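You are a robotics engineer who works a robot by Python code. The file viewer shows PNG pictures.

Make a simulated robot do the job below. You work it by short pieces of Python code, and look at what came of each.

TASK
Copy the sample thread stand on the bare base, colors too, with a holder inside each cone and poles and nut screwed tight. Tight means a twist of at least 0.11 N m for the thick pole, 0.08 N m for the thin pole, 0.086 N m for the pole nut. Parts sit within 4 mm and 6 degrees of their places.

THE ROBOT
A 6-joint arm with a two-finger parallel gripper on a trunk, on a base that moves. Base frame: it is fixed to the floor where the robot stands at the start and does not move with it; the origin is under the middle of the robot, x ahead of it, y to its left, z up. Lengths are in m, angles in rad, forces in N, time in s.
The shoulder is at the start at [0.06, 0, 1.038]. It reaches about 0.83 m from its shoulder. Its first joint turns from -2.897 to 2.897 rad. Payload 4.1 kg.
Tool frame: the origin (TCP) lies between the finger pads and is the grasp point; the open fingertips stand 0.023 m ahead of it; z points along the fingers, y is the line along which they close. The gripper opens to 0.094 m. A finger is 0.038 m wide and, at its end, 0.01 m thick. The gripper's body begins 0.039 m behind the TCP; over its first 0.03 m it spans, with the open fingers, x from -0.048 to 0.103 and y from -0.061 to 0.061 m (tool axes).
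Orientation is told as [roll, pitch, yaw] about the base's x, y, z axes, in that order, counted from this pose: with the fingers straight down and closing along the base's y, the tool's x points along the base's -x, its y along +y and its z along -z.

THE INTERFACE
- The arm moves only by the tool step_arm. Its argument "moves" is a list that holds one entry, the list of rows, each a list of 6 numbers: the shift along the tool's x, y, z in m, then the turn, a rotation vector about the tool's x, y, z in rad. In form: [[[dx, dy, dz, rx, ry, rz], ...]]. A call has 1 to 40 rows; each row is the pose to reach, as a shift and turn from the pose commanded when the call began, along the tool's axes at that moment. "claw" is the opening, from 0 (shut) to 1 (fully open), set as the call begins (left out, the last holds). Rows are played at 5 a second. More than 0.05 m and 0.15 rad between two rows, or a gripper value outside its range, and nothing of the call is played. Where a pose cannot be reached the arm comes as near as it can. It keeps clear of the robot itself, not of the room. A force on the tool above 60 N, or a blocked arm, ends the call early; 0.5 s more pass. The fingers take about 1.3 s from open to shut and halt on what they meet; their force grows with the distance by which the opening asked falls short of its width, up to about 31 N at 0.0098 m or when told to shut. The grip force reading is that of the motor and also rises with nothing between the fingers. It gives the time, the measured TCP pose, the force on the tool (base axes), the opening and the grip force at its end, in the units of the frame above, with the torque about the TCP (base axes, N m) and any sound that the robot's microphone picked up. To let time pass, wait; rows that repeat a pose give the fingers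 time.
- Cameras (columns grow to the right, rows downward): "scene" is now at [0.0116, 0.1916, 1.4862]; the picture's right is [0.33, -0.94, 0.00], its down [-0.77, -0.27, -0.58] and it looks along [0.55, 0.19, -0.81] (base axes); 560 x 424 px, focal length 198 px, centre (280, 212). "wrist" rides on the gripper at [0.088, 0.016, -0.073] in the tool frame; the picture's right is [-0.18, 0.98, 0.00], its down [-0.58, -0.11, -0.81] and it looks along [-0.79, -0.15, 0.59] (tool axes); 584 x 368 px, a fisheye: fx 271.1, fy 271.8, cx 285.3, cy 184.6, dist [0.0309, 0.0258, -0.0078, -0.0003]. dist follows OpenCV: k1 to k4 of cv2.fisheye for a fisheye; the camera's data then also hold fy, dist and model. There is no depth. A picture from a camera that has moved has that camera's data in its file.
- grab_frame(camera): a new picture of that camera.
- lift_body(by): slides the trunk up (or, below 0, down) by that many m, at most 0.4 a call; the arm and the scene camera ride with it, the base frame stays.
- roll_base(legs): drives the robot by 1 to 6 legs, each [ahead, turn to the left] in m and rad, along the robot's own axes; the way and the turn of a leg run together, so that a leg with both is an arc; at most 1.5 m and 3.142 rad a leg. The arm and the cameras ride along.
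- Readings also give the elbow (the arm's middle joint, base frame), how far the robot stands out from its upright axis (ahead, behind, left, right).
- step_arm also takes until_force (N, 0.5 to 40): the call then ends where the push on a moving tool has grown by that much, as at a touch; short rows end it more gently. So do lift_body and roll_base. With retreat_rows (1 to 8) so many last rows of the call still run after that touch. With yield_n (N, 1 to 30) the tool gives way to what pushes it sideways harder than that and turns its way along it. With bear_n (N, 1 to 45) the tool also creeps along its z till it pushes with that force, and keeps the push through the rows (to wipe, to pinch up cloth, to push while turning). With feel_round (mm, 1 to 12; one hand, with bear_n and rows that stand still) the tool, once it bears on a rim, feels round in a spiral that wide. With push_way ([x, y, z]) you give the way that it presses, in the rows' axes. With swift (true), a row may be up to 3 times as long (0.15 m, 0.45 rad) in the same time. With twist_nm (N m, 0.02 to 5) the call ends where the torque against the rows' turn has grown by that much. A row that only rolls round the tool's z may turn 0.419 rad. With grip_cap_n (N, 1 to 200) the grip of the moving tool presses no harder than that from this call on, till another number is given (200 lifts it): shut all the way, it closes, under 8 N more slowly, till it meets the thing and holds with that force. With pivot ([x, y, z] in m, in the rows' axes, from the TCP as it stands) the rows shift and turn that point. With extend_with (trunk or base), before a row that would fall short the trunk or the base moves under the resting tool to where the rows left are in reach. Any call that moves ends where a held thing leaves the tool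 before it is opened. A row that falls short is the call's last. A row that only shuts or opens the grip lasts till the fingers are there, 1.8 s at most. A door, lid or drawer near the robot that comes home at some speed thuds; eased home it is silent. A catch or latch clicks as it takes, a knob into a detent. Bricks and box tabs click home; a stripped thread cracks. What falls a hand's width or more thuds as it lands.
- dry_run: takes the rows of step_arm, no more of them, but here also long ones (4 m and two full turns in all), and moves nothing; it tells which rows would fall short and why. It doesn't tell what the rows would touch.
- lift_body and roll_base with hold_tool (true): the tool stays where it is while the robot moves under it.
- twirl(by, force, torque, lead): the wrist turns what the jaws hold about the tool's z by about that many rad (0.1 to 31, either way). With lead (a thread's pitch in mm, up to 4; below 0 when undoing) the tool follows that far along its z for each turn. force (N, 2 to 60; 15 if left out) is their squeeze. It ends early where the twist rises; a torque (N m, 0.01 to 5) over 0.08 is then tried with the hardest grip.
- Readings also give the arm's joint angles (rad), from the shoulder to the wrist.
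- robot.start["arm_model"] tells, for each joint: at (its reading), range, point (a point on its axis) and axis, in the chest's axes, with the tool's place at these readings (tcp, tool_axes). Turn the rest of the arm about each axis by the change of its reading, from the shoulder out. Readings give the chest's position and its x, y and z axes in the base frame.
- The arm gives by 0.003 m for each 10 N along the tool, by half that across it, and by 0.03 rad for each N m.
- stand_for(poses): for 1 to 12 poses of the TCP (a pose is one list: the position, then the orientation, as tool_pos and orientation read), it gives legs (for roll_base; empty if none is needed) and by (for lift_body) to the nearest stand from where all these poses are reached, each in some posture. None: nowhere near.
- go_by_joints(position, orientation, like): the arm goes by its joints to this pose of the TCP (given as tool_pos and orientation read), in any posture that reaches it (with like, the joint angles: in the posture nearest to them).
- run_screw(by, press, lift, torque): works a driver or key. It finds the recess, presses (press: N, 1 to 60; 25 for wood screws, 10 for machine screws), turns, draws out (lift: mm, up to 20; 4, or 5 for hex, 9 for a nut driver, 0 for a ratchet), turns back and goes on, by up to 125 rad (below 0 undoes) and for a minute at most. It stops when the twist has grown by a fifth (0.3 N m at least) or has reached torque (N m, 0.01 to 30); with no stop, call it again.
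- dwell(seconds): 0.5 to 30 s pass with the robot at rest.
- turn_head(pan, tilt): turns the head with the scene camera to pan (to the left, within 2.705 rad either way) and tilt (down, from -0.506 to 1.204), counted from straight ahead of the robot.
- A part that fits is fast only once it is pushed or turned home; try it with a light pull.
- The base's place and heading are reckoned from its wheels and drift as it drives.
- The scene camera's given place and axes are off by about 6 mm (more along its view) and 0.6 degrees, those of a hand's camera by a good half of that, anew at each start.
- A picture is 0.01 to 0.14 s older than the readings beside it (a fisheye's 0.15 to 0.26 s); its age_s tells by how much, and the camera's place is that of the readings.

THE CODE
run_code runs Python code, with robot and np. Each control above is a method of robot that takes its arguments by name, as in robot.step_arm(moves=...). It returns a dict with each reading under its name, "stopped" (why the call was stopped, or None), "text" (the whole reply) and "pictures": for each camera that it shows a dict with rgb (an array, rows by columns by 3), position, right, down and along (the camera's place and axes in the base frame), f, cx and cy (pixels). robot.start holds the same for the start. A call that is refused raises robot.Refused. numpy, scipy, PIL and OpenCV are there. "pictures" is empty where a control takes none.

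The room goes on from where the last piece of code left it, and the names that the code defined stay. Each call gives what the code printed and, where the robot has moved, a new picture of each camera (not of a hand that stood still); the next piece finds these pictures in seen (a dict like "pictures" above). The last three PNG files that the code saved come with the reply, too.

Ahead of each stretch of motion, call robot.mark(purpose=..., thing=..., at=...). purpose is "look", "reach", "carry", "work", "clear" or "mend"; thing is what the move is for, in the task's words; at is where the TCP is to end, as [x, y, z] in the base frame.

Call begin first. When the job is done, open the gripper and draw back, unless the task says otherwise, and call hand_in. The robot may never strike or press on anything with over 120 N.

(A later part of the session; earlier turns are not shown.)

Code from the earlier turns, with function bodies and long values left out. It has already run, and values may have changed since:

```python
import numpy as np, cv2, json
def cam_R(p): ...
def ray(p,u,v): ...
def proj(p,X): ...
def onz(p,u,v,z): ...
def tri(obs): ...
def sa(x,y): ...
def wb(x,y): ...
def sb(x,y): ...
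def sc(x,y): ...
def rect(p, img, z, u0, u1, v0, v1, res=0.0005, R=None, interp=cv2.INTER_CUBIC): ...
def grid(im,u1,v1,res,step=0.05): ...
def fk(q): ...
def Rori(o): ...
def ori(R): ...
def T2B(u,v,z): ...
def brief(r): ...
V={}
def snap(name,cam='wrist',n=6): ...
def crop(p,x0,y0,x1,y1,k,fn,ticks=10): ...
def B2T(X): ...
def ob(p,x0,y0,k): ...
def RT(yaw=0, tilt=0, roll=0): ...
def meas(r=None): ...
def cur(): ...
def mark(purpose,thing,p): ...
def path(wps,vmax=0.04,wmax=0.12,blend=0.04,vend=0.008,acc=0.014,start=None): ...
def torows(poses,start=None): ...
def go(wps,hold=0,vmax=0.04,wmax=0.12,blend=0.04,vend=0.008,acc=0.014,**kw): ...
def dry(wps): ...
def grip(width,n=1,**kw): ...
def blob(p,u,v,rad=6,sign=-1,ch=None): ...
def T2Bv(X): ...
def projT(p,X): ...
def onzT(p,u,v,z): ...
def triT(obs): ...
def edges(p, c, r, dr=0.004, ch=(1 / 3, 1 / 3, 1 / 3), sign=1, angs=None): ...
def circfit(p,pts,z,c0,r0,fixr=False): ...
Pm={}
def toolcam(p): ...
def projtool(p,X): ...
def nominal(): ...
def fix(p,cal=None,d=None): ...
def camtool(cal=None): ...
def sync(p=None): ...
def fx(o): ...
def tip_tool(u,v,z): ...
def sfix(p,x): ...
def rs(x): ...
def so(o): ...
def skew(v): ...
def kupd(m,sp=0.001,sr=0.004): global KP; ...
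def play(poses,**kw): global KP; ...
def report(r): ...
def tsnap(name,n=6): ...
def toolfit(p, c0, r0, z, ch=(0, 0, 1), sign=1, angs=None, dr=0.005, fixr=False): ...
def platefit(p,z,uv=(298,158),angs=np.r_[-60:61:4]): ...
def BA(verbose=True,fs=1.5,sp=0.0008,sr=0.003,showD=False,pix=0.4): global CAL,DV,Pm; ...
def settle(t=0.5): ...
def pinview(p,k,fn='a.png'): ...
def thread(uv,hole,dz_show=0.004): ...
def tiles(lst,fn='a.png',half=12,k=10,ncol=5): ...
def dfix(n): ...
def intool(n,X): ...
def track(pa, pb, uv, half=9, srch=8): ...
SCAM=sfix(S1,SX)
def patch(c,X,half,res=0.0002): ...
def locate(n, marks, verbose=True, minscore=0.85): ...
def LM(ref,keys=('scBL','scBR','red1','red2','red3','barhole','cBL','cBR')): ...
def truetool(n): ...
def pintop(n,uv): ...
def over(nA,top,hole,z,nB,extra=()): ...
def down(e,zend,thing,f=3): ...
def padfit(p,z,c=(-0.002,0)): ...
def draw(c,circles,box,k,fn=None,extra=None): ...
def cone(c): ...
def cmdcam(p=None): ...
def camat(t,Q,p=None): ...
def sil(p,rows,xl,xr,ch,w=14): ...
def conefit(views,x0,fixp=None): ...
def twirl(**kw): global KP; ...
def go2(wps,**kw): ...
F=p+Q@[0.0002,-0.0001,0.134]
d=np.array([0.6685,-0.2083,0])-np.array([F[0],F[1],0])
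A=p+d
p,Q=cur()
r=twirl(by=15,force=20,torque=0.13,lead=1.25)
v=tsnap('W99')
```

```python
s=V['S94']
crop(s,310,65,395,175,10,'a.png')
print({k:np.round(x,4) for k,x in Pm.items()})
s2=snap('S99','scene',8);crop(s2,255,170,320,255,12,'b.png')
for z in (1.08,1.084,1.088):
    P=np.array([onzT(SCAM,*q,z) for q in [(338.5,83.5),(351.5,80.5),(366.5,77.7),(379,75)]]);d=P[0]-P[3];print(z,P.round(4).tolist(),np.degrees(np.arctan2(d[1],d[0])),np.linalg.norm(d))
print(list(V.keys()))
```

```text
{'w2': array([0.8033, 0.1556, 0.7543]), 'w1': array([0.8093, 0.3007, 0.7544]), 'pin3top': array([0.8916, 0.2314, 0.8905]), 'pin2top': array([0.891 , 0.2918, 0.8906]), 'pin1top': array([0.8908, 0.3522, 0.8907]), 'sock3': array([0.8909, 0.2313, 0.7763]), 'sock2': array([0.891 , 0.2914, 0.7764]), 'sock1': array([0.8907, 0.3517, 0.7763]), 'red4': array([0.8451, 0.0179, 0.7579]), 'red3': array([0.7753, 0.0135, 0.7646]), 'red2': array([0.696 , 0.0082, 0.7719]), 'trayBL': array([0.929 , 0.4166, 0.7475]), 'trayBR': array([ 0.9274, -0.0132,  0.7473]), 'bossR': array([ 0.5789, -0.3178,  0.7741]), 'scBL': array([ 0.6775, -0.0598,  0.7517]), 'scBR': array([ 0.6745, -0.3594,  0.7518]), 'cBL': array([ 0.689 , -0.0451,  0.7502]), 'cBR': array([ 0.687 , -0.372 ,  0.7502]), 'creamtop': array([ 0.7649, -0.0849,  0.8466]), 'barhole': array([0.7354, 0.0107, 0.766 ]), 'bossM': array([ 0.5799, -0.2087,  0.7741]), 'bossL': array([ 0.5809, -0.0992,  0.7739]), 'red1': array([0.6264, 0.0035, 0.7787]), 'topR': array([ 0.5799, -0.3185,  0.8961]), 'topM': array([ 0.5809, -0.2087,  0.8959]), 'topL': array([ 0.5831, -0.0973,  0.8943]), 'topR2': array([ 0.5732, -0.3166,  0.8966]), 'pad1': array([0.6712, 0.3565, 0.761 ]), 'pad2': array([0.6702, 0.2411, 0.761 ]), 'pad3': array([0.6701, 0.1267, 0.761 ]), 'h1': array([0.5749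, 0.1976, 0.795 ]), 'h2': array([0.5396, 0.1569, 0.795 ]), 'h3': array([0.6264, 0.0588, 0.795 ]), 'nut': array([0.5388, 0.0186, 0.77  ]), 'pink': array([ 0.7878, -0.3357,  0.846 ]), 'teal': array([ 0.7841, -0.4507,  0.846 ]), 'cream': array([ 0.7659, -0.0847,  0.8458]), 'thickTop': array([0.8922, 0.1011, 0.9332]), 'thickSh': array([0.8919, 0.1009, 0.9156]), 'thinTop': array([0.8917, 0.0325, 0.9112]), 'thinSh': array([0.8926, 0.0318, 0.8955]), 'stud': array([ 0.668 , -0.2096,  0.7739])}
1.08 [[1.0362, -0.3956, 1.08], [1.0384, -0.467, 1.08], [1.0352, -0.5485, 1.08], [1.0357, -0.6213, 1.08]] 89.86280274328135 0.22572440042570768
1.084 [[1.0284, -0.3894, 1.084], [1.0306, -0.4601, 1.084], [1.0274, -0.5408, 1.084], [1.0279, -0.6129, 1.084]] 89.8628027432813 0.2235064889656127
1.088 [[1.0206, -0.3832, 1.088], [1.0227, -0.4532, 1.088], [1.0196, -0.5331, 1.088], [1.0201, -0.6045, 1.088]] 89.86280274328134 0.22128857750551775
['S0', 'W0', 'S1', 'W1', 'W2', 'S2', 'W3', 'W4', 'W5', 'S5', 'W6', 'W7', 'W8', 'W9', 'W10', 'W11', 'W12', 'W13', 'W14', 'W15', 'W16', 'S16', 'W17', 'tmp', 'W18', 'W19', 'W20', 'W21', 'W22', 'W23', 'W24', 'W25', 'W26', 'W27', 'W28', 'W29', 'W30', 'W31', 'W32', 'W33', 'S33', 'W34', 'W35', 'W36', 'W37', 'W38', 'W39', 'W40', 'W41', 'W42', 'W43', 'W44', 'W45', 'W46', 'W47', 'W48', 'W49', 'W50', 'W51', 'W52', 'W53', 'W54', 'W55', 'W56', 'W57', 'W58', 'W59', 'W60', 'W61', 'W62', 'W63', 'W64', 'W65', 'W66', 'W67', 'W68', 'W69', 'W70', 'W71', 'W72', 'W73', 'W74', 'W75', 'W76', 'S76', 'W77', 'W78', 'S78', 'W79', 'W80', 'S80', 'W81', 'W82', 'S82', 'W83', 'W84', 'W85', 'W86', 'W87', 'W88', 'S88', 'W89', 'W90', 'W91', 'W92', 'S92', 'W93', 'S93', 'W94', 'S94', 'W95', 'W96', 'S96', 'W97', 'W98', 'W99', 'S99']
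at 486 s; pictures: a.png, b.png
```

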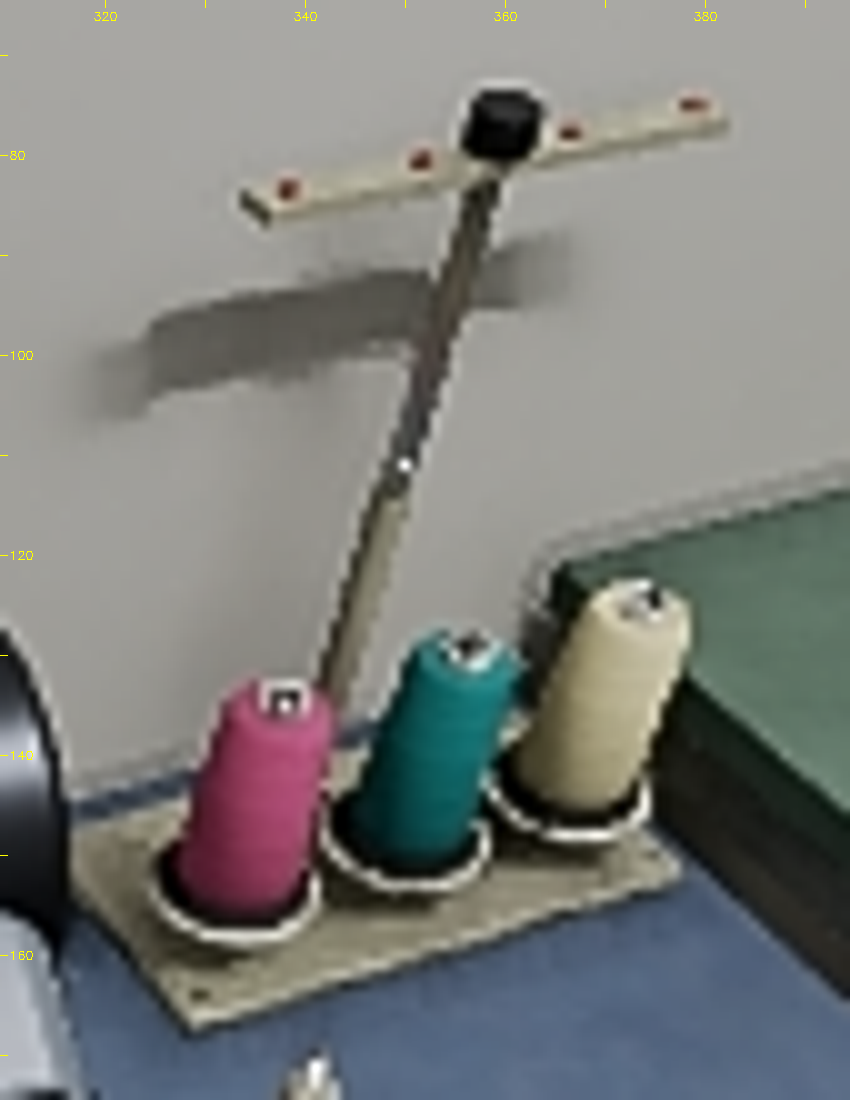

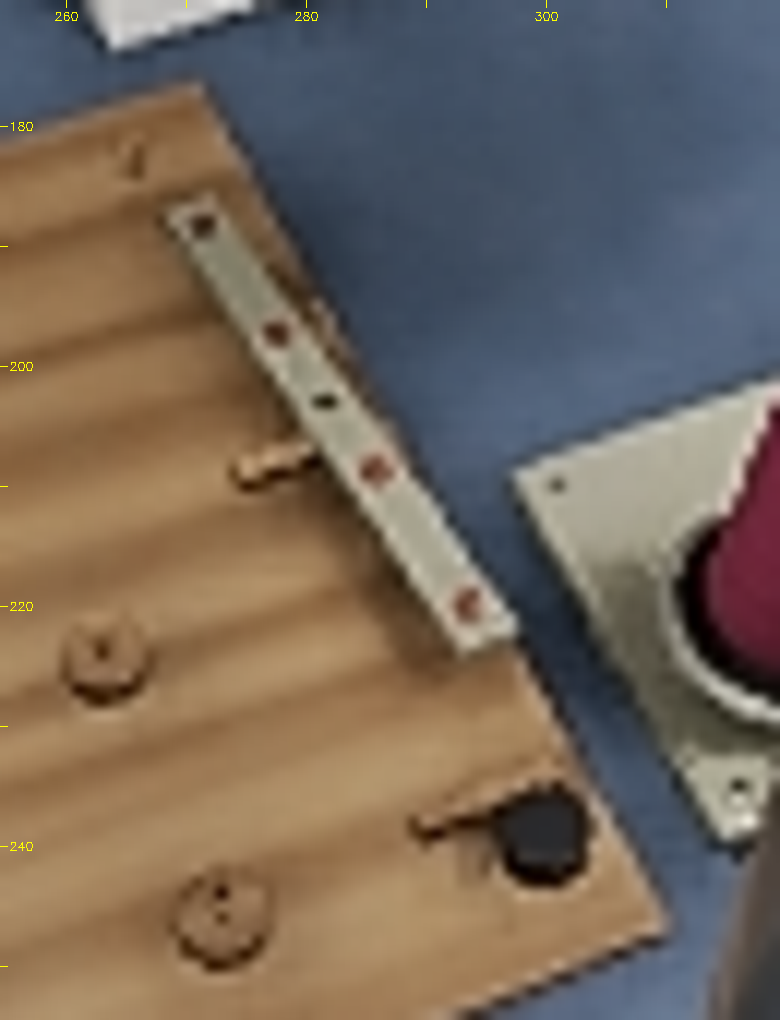

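```python
for a,b,z in [((329,167.3),(377.8,151.5),0.746),((338,134.6),(374,124.6),0.896)]:
    A_=onzT(SCAM,*a,z);B_=onzT(SCAM,*b,z);d=A_-B_;print(A_,B_,np.degrees(np.arctan2(d[1],d[0])))
ims=[]
for n in V:
    if n[0]!='W' or 'tool' not in V[n]: continue
    c=fix(V[n]);uv=projT(c,Pm['barhole']);dist=np.linalg.norm(B2T(c['position'])-Pm['barhole'])
    if 10<uv[0]<574 and 10<uv[1]<200 and dist<0.30: print(n,uv.round(0),round(dist,3),B2T(c['position']).round(3))
```

```text
[ 0.8703 -0.325   0.746 ] [ 0.8718 -0.6514  0.746 ] 90.25662150236495
[ 0.9257 -0.3745  0.896 ] [ 0.9252 -0.5939  0.896 ] 89.87160143423556
W16 [ 54. 132.] 0.201 [0.676 0.172 0.871]
W17 [ 44. 173.] 0.222 [0.657 0.197 0.857]
W18 [ 44. 172.] 0.222 [0.657 0.197 0.857]
W19 [ 36. 188.] 0.229 [0.652 0.207 0.848]
W20 [ 31. 183.] 0.227 [0.658 0.207 0.849]
W21 [ 49. 148.] 0.239 [0.659 0.207 0.88 ]
W83 [453.  31.] 0.166 [ 0.676 -0.067  0.9  ]
at 486 s; pictures: none, as the robot has not moved
```

```python
crop(V['W83'],380,0,520,140,7,'a.png');crop(V['W16'],0,40,150,220,6,'b.png')
c=fix(V['W96']);print(projT(c,np.array([Pm[k] for k in('barhole','red3','red4')])))
crop(V['W97'],400,0,500,110,8,'c.png')
```

```text
[[439.5313   8.551 ]
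 [437.702   31.672 ]
 [432.8015  66.3409]]
at 486 s; pictures: a.png, b.png, c.png
```

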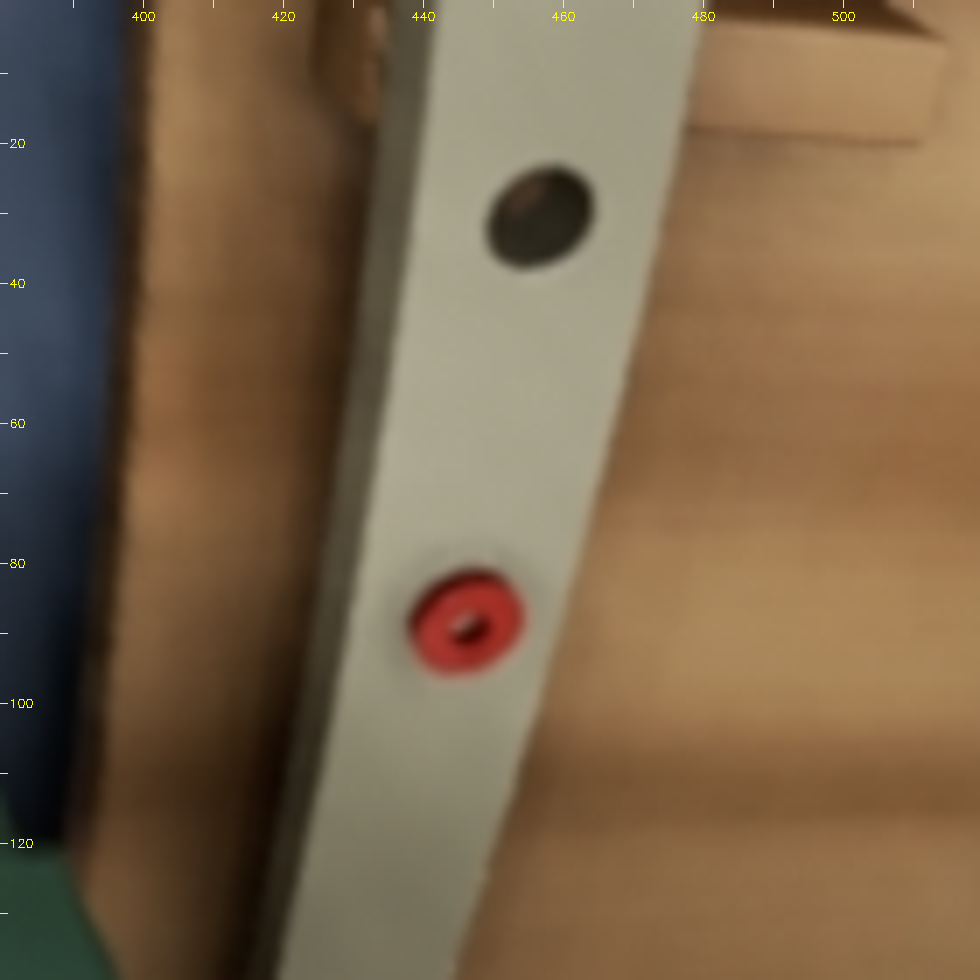

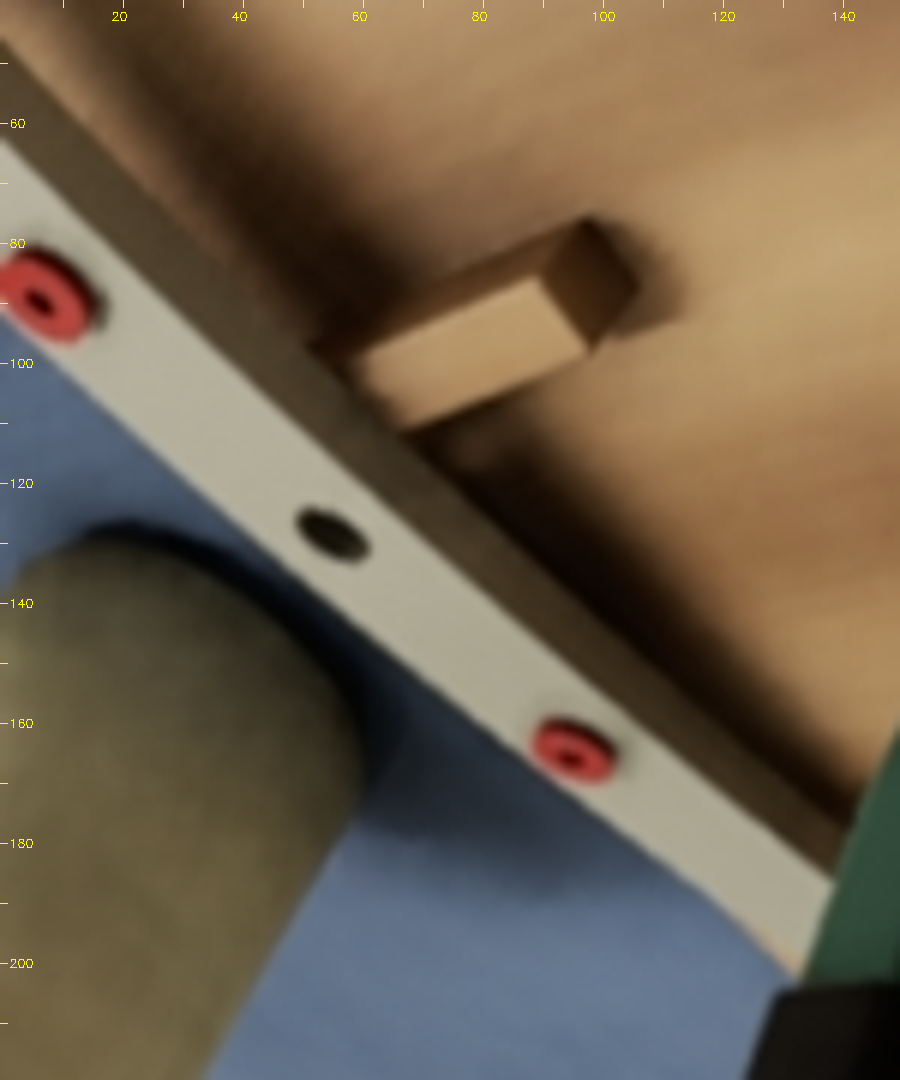

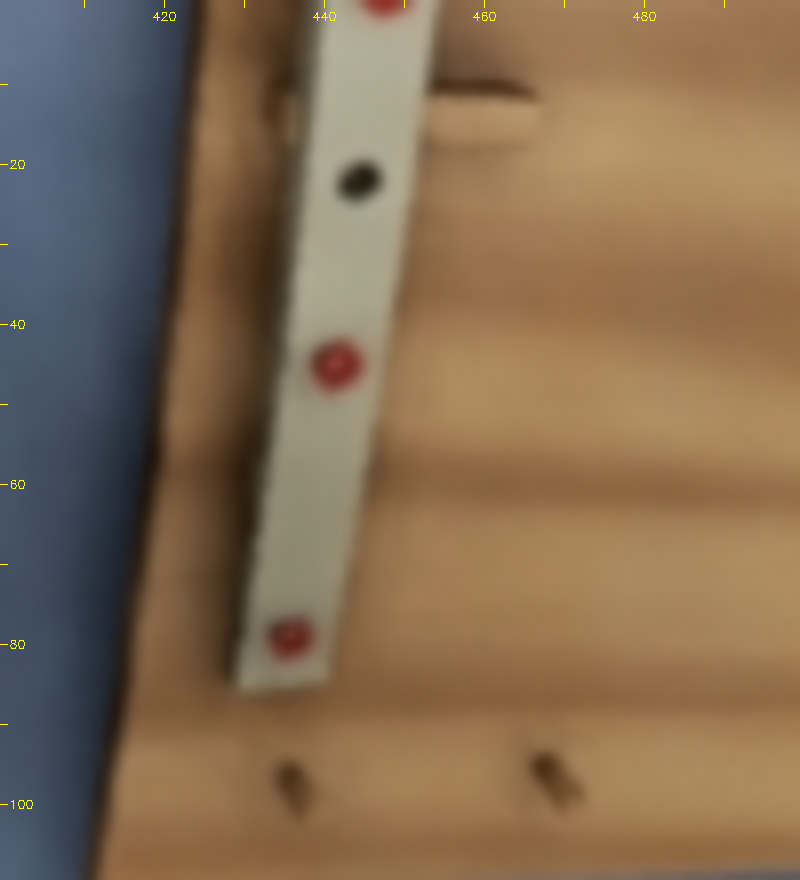

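```python
c16=fix(V['W16']);c83=fix(V['W83'])
print('rail near top',triT([(c16,89.5,85.5),(c83,514.3,5.2)]))
print('rail far top',triT([(c16,98,97.5),(c83,511,20)]))
print('hole',triT([(c16,55,128.3),(c83,456.5,30.3)]))
print('red3',triT([(c16,95,165.5),(c83,446.4,88.8)]))
print('rail bottoms',onzT(c16,97.5,75.8,0.748),onzT(c16,105.5,87,0.748))
# bar plane
n_=np.array([np.sin(0.0947)*np.cos(0.0657),np.sin(0.0947)*np.sin(0.0657),np.cos(0.0947)])
def onplane(c,u,v,P0,n):
    a=B2T(c['position']);b=onzT(c,u,v,0.5);t=((P0-a)@n)/((b-a)@n);return a+t*(b-a)
Hh=triT([(c16,55,128.3),(c83,456.5,30.3)])[0]
for q in [(439,30),(475.5,30),(434.7,60),(468.5,60),(448.8,33),(464.3,28),(459,23),(454,38)]: print(q,onplane(c83,*q,Hh,n_)-Hh)
# thickness: lower edge at (432,30) on the vertical plane of the side
side=onplane(c83,439,30,Hh,n_);print(onplane(c83,432,30,side,np.array([-np.sin(0.0657),np.cos(0.0657),0]))-side)
```

```text
rail near top (array([0.7204, 0.0542, 0.7577]), array([0.0008, 0.0008]))
rail far top (array([0.7294, 0.0542, 0.7579]), array([0.001, 0.001]))
hole (array([0.7343, 0.013 , 0.7656]), array([0.001, 0.001]))
red3 (array([0.7744, 0.0152, 0.7644]), array([0.0011, 0.0011]))
rail bottoms [0.7196 0.0544 0.748 ] [0.7281 0.0546 0.748 ]
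(439, 30) [ 0.001  -0.0104 -0.    ]
(475.5, 30) [ 0.0006  0.0125 -0.0001]
(434.7, 60) [ 0.0207 -0.0091 -0.0019]
(468.5, 60) [ 0.0211  0.0139 -0.0021]
(448.8, 33) [ 0.0028 -0.004  -0.0002]
(464.3, 28) [-0.0004  0.0049  0.    ]
(459, 23) [-0.0034  0.0008  0.0003]
(454, 38) [ 0.006  -0.     -0.0006]
[ 0.0039  0.0003 -0.009 ]
at 486 s; pictures: none, as the robot has not moved
```

```python
p,Q=cur()
Qb=RT(0.0657,-0.0947)
hole=np.array([0.7350,0.0115,0.766])
Gb=hole-Qb@np.array([0.019,-0.0005,0.0125])
Hb=Gb-Qb@np.array([0,0,0.04])
print(Gb,Hb,Qb)
wps=[([p[0],p[1],1.135],RT(-2.358)),([0.69,-0.11,1.135],RT(-1.75)),([0.755,0.005,0.97],RT(-0.5,-0.06)),(Hb,Qb)]
print(len(path(wps,0.04,0.14)));dry(wps)
mark('clear','thin pole',[p[0],p[1],1.135])
ps=path(wps,0.04,0.14,0.03,0.006,0.012)
k=next(i for i,(a,b) in enumerate(ps) if a[2]>1.125);print(k,len(ps))
mark('reach','hanger bar',Gb)
play(ps,claw=0.042/0.094)
settle()
v=tsnap('W100');crop(v,0,0,584,368,2,'a.png',20);crop(v,220,0,360,160,6,'b.png')
```

```text
[0.755  0.0133 0.7766] [0.7588 0.0136 0.8165] [[-0.9934 -0.0657 -0.0944]
 [-0.0654  0.9978 -0.0062]
 [ 0.0946  0.     -0.9955]]
22
every row is in reach
2 22
t 491.1 p [0.7617 0.0155 0.8159] rpy [0.002 0.096 0.065] F [ 0.7 -0.5 -0.6] Tq [-0.02  0.03  0.  ] open 0.0416 ff 0.1 cz 1.0388
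t 491.6 p [0.7618 0.0156 0.8161] rpy [0.002 0.096 0.065] F [-0.1 -1.1 -0.1] Tq [-0.01 -0.02  0.03] open 0.0416 ff 0.0 cz 1.0388
   > mean force: [0.26, 0.24, -0.18]
W100 camtool [0.7619 0.0147 0.8153] cmd [0.7613 0.0149 0.816 ] [0.0009 0.0944 0.0641]
at 492 s; pictures: scene, wrist, a.png, b.png
```

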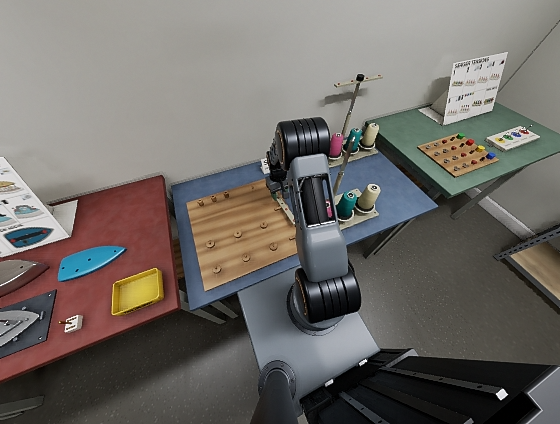

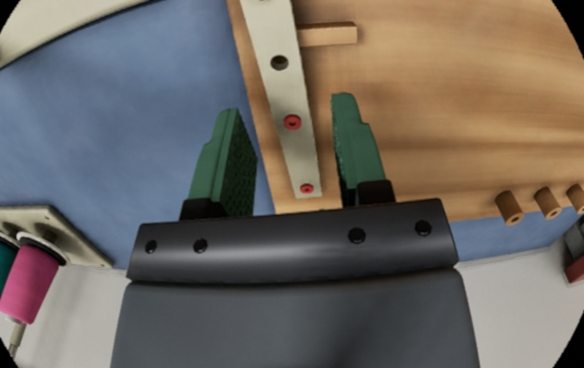

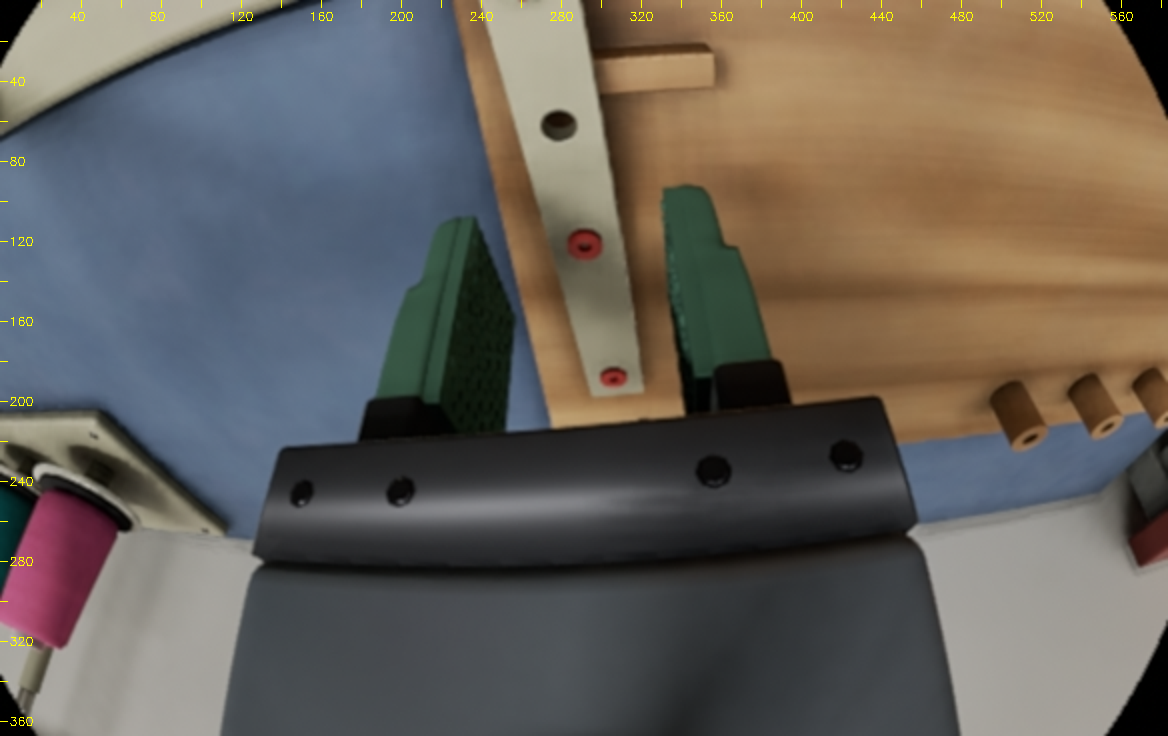

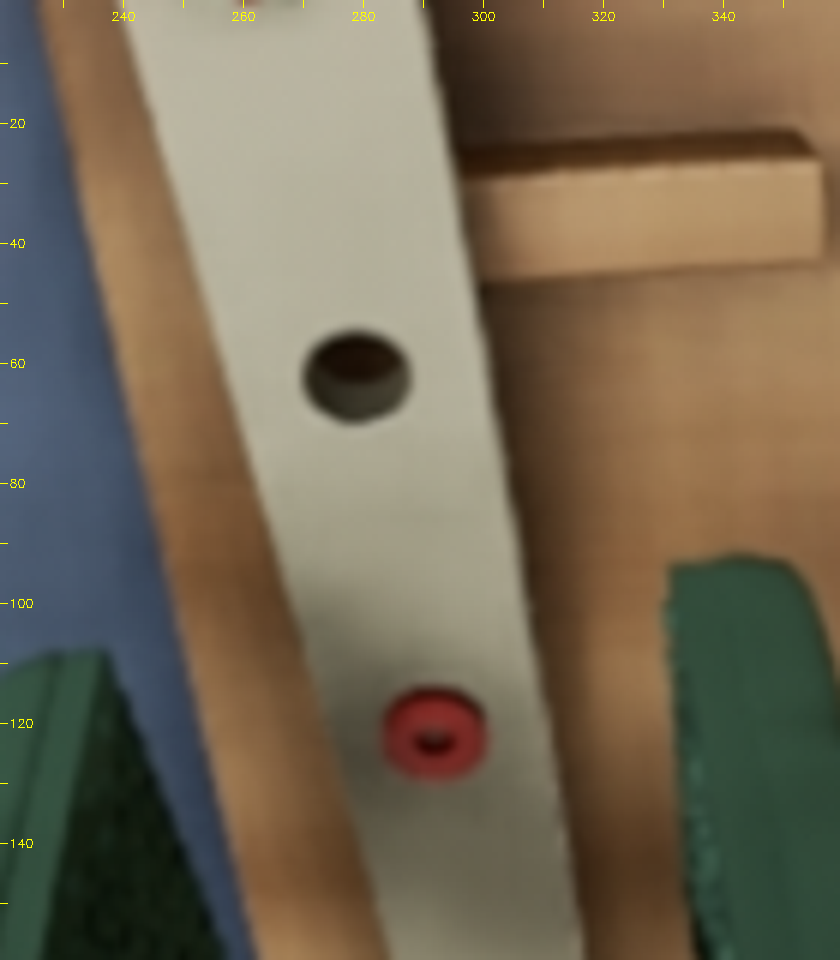

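```python
c=cmdcam(v);p,Q=cur()
print('hole tri',triT([(c,278.9,62.2),(c16,55,128.3),(c83,456.5,30.3)]))
print('red3 tri',triT([(c,292,122.3),(c16,95,165.5),(c83,446.4,88.8)]))
print('rail',triT([(c,356.3,42.5),(c16,98,97.5),(c83,511,20)]))
print('hole pred',projT(c,hole),Q.T@(hole-p))
for z in (0.0505,0.052,0.0535):
    print(z,[tip_tool(*q,z)[:2].round(4).tolist() for q in [(278.9,62.2),(240,0),(289.5,0),(284.3,160),(317,160),(295.5,197.5),(321.5,195)]])
print(tip_tool(356.3,42.5,0.061))
```

```text
hole tri (array([0.7346, 0.0123, 0.7657]), array([0.0009, 0.0013, 0.001 ]))
red3 tri (array([0.7746, 0.0147, 0.7645]), array([0.0008, 0.0013, 0.001 ]))
rail (array([0.7297, 0.0536, 0.7579]), array([0.0009, 0.0013, 0.001 ]))
hole pred [278.8914  62.0971] [ 0.0216 -0.0018  0.0522]
0.0505 [[0.0224, -0.0015], [0.058, -0.0119], [0.0533, 0.0095], [-0.0523, -0.013], [-0.0563, 0.0097], [-0.1007, -0.0127], [-0.1008, 0.0093]]
0.052 [[0.0217, -0.0017], [0.0576, -0.0123], [0.0529, 0.0094], [-0.054, -0.0134], [-0.058, 0.0096], [-0.1029, -0.013], [-0.1031, 0.0093]]
0.0535 [[0.0209, -0.0019], [0.0573, -0.0126], [0.0525, 0.0093], [-0.0556, -0.0137], [-0.0597, 0.0095], [-0.1051, -0.0133], [-0.1053, 0.0092]]
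[0.0228 0.0399 0.061 ]
at 492 s; pictures: none, as the robot has not moved
```

```python
p,Q=cur()
Gb=p+Q@np.array([-0.001,-0.0012,0.0397])
mark('reach','hanger bar',Gb)
r=go([(p+Q@np.array([-0.001,-0.0012,0.02]),Qb),(Gb,Qb)],vmax=0.012,vend=0.004,acc=0.006,blend=0.008)
if r['stopped'] is None and np.linalg.norm(r['ft_force'])<3.5: grip(0)
v=tsnap('W101');crop(v,200,0,400,220,5,'a.png')
```

```text
t 492.9 p [0.7582 0.0134 0.7763] rpy [0.002 0.096 0.065] F [0.1 0.6 0.2] Tq [ 0.01 -0.03  0.  ] open 0.0416 ff 0.1 cz 1.0388
t 494.1 p [0.7583 0.0134 0.7762] rpy [0.002 0.096 0.065] F [-0.3  0.6 -0.4] Tq [ 0.01 -0.03 -0.03] open 0.0213 ff 30.7 cz 1.0388
   > mean force: [-0.1, 0.2, 0.08]
W101 camtool [0.7587 0.0147 0.7754] cmd [0.7585 0.0137 0.7761] [0.0006 0.0952 0.0658]
at 494 s; pictures: scene, wrist, a.png
```

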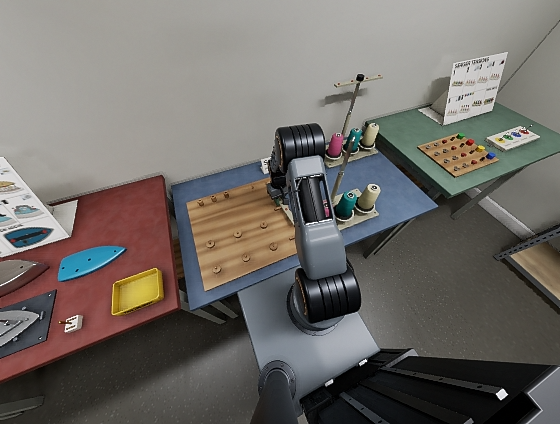

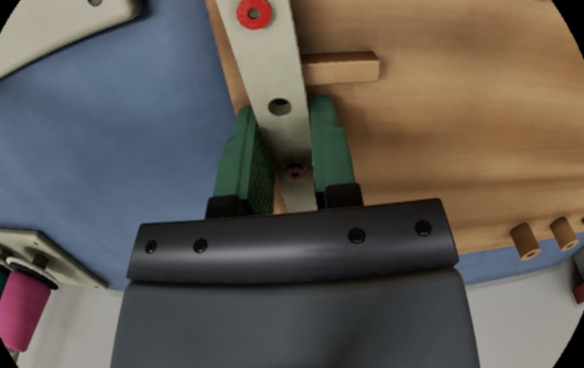

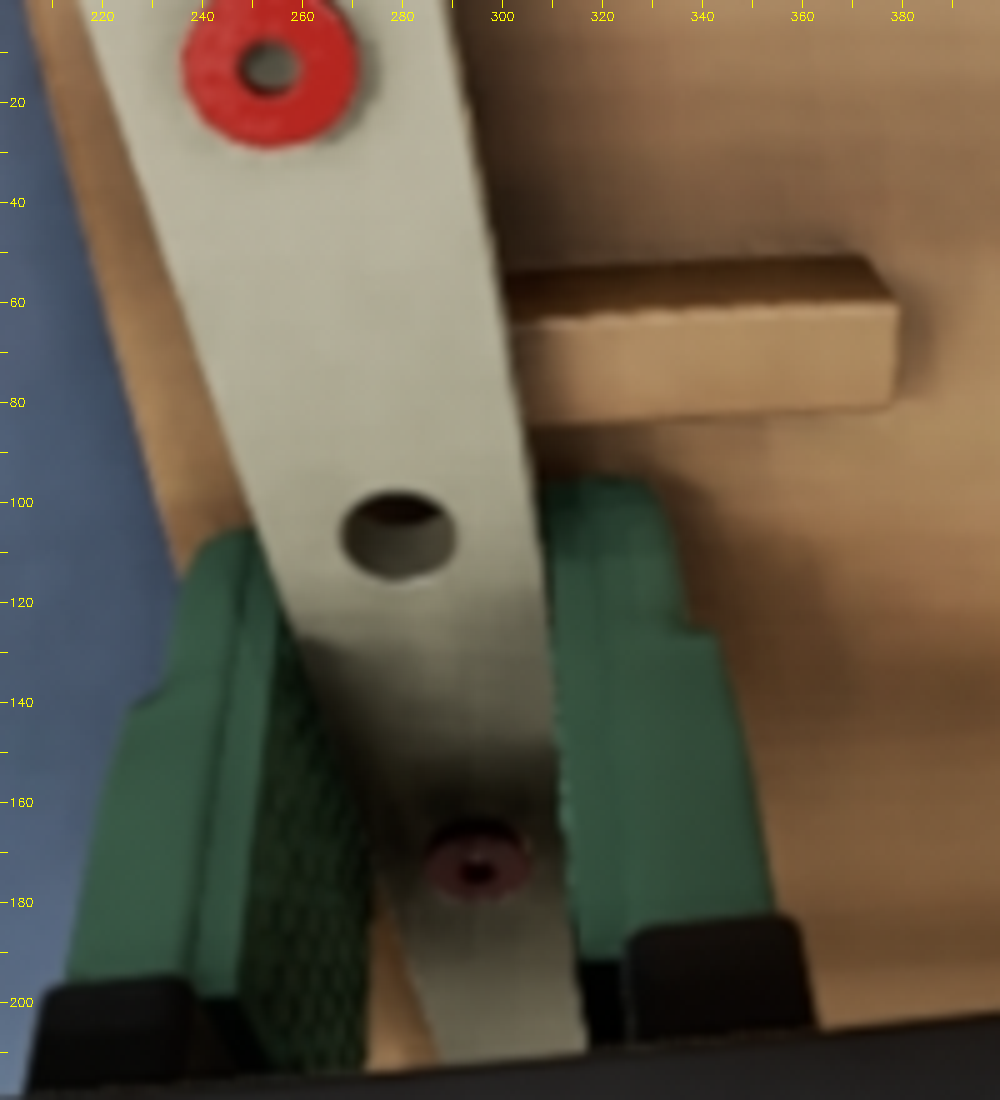

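```python
p,Q=cur()
c100=camat(p-Q@np.array([-0.001,-0.0012,0.0397]),Q,V['W100']);c101=cmdcam(v)
X,e=triT([(c100,278.9,62.2),(c101,279.2,106.5)]);print('hole in tool',Q.T@(X-p),e)
for z in (0.0115,0.0125,0.0135):print(tip_tool(279.2,106.5,z),np.linalg.norm(tip_tool(267.5,107,z)-tip_tool(291,106,z)),tip_tool(240,77,z),tip_tool(303,77,z))
YB=-1.5796;Qf=RT(YB)
stud=np.array([0.668,-0.2088,1.096])
Hh_=stud-Qf@np.array([0.0226,0.017,0.031])
wps=[(p+[0,0,0.04],Qb),([0.735,0.0,1.0],RT(-0.7,-0.03)),([0.68,-0.06,1.135],RT(-1.4)),([Hh_[0],Hh_[1]+0.04,1.135],Qf),(Hh_,Qf)]
ps=path(wps,0.04,0.12,0.04,0.005,0.01)
def clr(ps):
    out=[]
    for a,R_ in ps:
        pts=np.array([a+R_@[x,0,0.0205] for x in np.linspace(-0.105,0.15,52)])
        dz=np.maximum(pts[:,2]-1.096,0);dh=np.maximum(np.linalg.norm(pts[:,:2]-stud[:2],axis=1)-0.015,0);out.append(np.hypot(dz,dh).min())
    return np.round(out,3)
print(Hh_,len(ps),clr(ps));dry(wps)
```

```text
hole in tool [ 0.0226 -0.0005  0.0123] [0.0001 0.0001]
[ 0.0232 -0.0003  0.0115] 0.00937809552922035 [ 0.0396 -0.0116  0.0115] [0.0352 0.011  0.0115]
[ 0.0225 -0.0005  0.0125] 0.00948579102471555 [ 0.0391 -0.0119  0.0125] [0.0346 0.0109 0.0125]
[ 0.0217 -0.0006  0.0135] 0.009593486520210746 [ 0.0385 -0.0122  0.0135] [0.0339 0.0109 0.0135]
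[ 0.6508 -0.2312  1.127 ] 22 [0.201 0.201 0.205 0.212 0.215 0.214 0.21  0.202 0.19  0.17  0.145 0.12  0.096 0.071 0.046 0.023 0.018 0.018 0.018 0.014 0.012 0.011]
every row is in reach
at 494 s; pictures: scene, wrist
```

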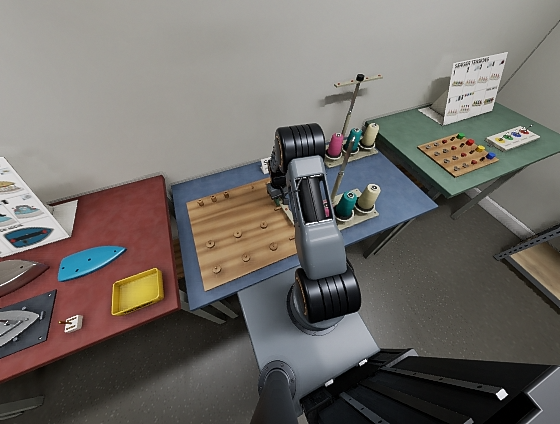

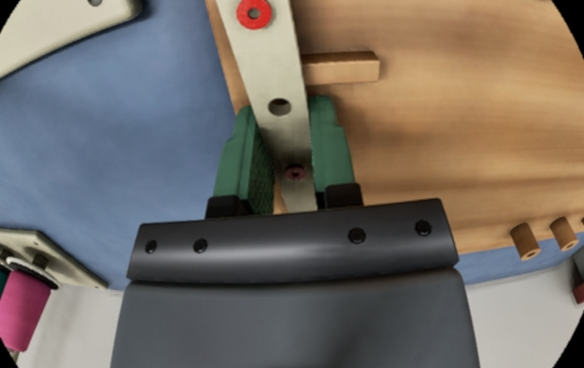

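```python
Hh_[2]=1.129
wps=[(p+[0,0,0.04],Qb),([0.735,0.0,1.0],RT(-0.7,-0.03)),([0.68,-0.06,1.14],RT(-1.4)),([Hh_[0],Hh_[1]+0.04,1.138],Qf),(Hh_,Qf)]
mark('carry','hanger bar',Hh_)
r=go(wps,vmax=0.04,wmax=0.12,blend=0.04,vend=0.005,acc=0.008)
settle()
v=tsnap('W102');crop(v,0,0,584,368,2,'a.png',20);crop(v,230,0,370,140,7,'b.png')
```

```text
t 499.0 p [ 0.6481 -0.231   1.1302] rpy [ 0.001 -0.001 -1.579] F [-0.2 -0.  -1.2] Tq [-0.02 -0.04  0.  ] open 0.0213 ff 31.0 cz 1.0388
t 499.5 p [ 0.6481 -0.2308  1.1302] rpy [ 0.001 -0.001 -1.579] F [-0.1 -0.6 -1. ] Tq [ 0.03 -0.01 -0.01] open 0.0213 ff 30.7 cz 1.0388
   > mean force: [-0.04, -0.14, -0.91]
W102 camtool [ 0.6486 -0.2337  1.1307] cmd [ 0.6487 -0.2317  1.1301] [ 0.0005 -0.0003 -1.5799]
at 500 s; pictures: scene, wrist, a.png, b.png
```

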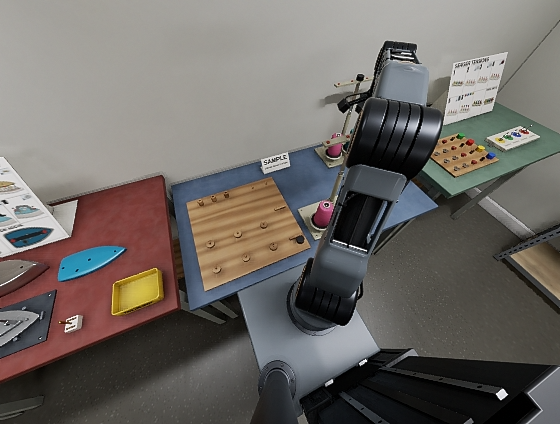

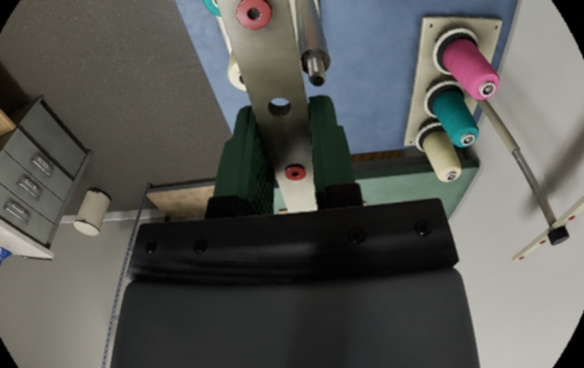

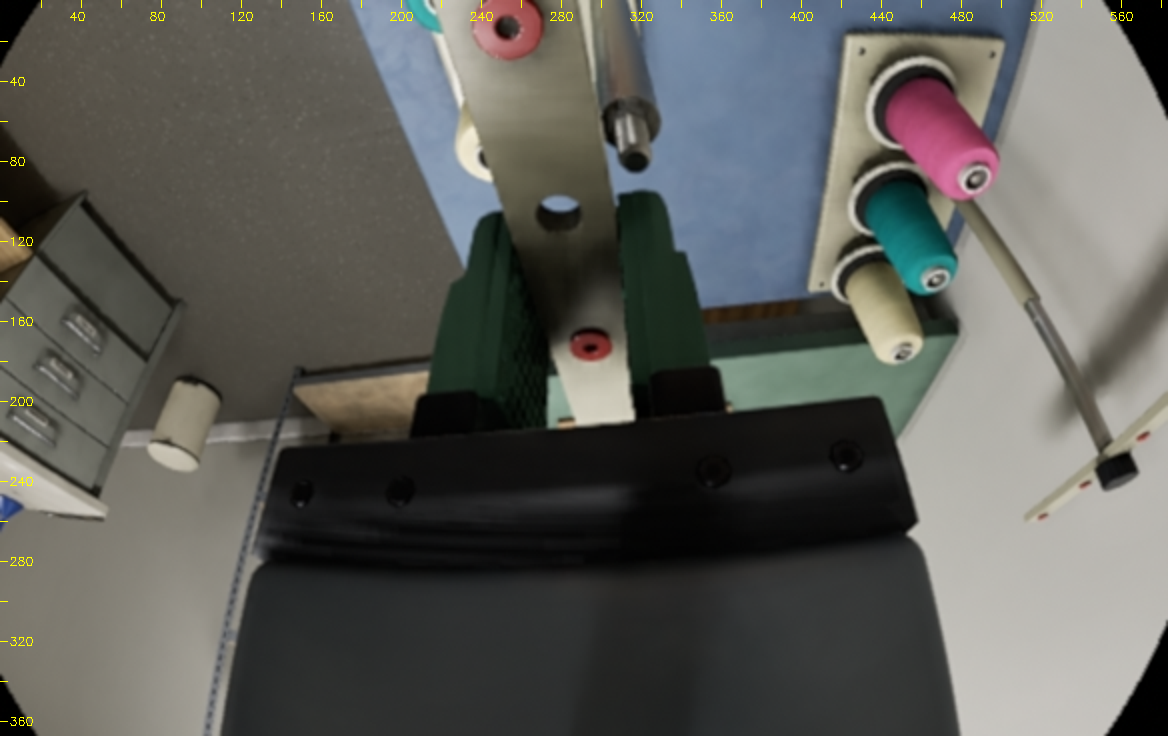

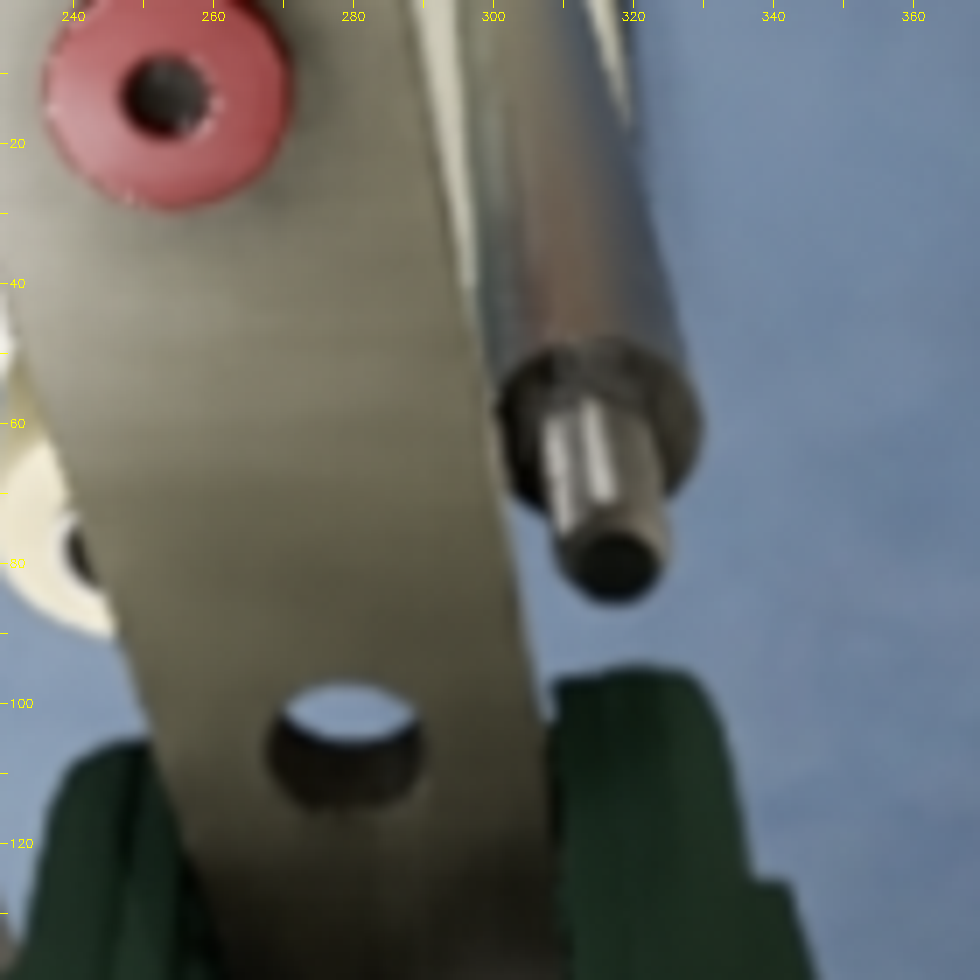

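```python
p,Q=cur()
for z in (0.050,0.051,0.052,0.053,0.054):
    print(z,'sh',tip_tool(315.2,60.3,z),round(np.linalg.norm(tip_tool(300.3,60,z)-tip_tool(330,60.5,z)),5),'top',tip_tool(317.3,80.4,z-0.018))
print(tip_tool(279.2,106.1,0.0123))
# lower rim of the hole
for z in (0.019,0.020,0.0205,0.021):
    print(z,tip_tool(280,105.8,z))
print(tip_tool(279,115.4,0.0123),tip_tool(279,97,0.0123))
c=cmdcam(v)
S_=p+Q@tip_tool(315.2,60.3,0.052);print(S_)
draw(c,[(S_,0.0076,(0,255,0)),(S_+[0,0,0.018],0.003,(255,0,0)),(S_+[0,0,0.0165],0.004,(255,255,0)),(S_-[0,0,0.148],0.0105,(0,255,255))],(280,0,345,95),11,'b.png');
```

```text
0.05 sh [0.0207 0.0167 0.05  ] 0.01502 top [0.0199 0.0162 0.032 ]
0.051 sh [0.0202 0.0167 0.051 ] 0.01514 top [0.0192 0.0162 0.033 ]
0.052 sh [0.0196 0.0168 0.052 ] 0.01526 top [0.0186 0.0162 0.034 ]
0.053 sh [0.0191 0.0168 0.053 ] 0.01538 top [0.018  0.0163 0.035 ]
0.054 sh [0.0186 0.0168 0.054 ] 0.0155 top [0.0173 0.0163 0.036 ]
[ 0.0228 -0.0004  0.0123]
0.019 [ 0.018  -0.0012  0.019 ]
0.02 [ 0.0172 -0.0014  0.02  ]
0.0205 [ 0.0168 -0.0014  0.0205]
0.021 [ 0.0165 -0.0015  0.021 ]
[ 0.0181 -0.0014  0.0123] [0.0273 0.0004 0.0123]
[ 0.6657 -0.2123  1.0781]
at 500 s; pictures: b.png
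```

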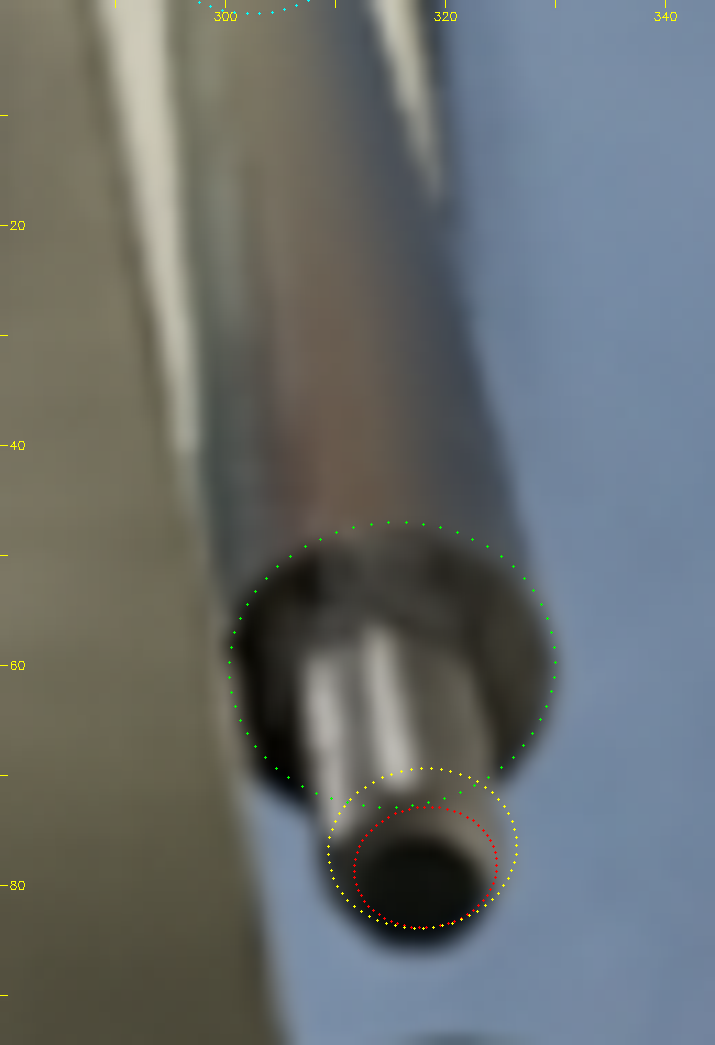

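```python
p,Q=cur()
A=p+Q@np.array([-0.0039,0.0168,0.007])
mark('carry','hanger bar',A-[0,0,0.025])
go([(A,Qf)],vmax=0.008,vend=0.003,acc=0.004)
r=go([(A-[0,0,0.028],Qf)],vmax=0.004,vend=0.003,until_force=4)
v=tsnap('W103');crop(v,230,40,340,150,8,'b.png');print(cur()[0]-p)
```

```text
t 500.8 p [ 0.6665 -0.2352  1.1235] rpy [ 0.001 -0.001 -1.579] F [ 0.3 -0.5 -1.9] Tq [ 0.   -0.03  0.01] open 0.0213 ff 31.1 cz 1.0388
t 501.9 p [ 0.6659 -0.2351  1.1188] rpy [ 0.001 -0.001 -1.579] F [ 0.5 -0.5 -0.1] Tq [ 0.03  0.   -0.01] open 0.0213 ff 30.7 cz 1.0388
   > stopped in row 3: the force on the tool changed by as much as was asked; the commanded pose now lies on the row's line, as far along as the tool got
W103 camtool [ 0.6668 -0.2385  1.1195] cmd [ 0.6659 -0.2362  1.1192] [-0.     -0.0002 -1.5794]
[ 0.0172 -0.0045 -0.0109]
at 502 s; pictures: scene, wrist, b.png
```

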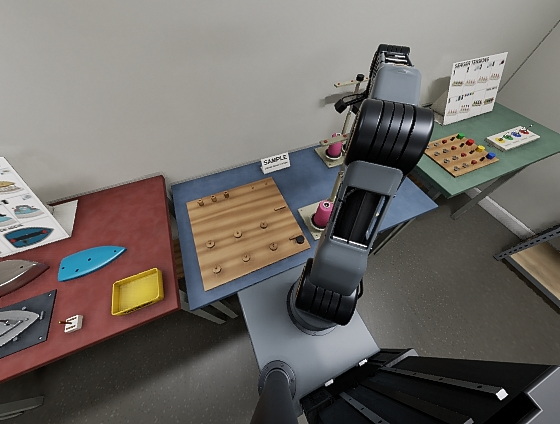

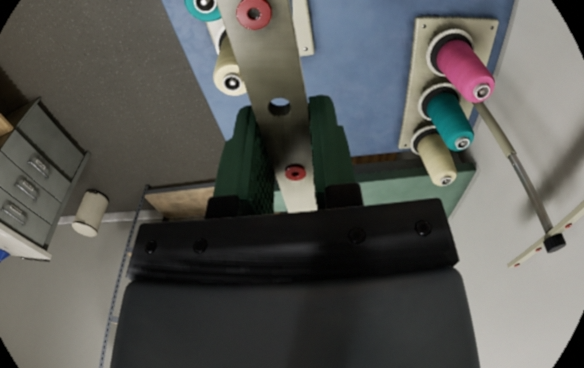

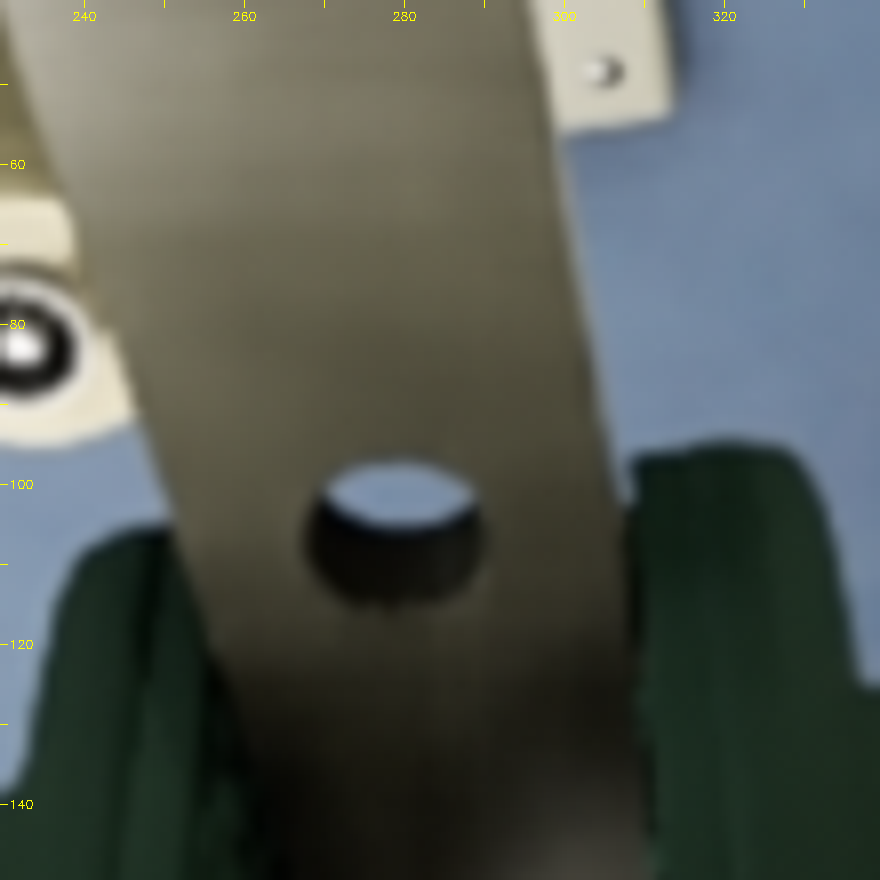

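```python
p,Q=cur()
A=p+Q@np.array([0.0017,-0.0004,-0.0005])
mark('carry','hanger bar',A-[0,0,0.019])
go([(A,Qf)],vmax=0.002,vend=0.002)
r=go([(A-[0,0,0.023],Qf)],vmax=0.003,vend=0.003,until_force=4)
v=tsnap('W104');crop(v,230,40,340,150,8,'b.png');print(cur()[0]-p)
```

```text
t 502.4 p [ 0.665  -0.2327  1.1191] rpy [ 0.001 -0.001 -1.579] F [-0.4 -0.1 -0.8] Tq [-0.01  0.03 -0.04] open 0.0213 ff 30.8 cz 1.0388
t 504.7 p [ 0.6649 -0.2342  1.1015] rpy [ 0.001 -0.001 -1.579] F [-1.2 -1.2  1.1] Tq [0.04 0.02 0.  ] open 0.0213 ff 30.8 cz 1.0387
   > stopped in row 8: the force on the tool changed by as much as was asked; the commanded pose now lies on the row's line, as far along as the tool got
W104 camtool [ 0.6657 -0.2374  1.1006] cmd [ 0.6655 -0.2349  1.101 ] [-0.0001 -0.0002 -1.5796]
[-0.0004  0.0013 -0.0182]
at 505 s; pictures: scene, wrist, b.png
```

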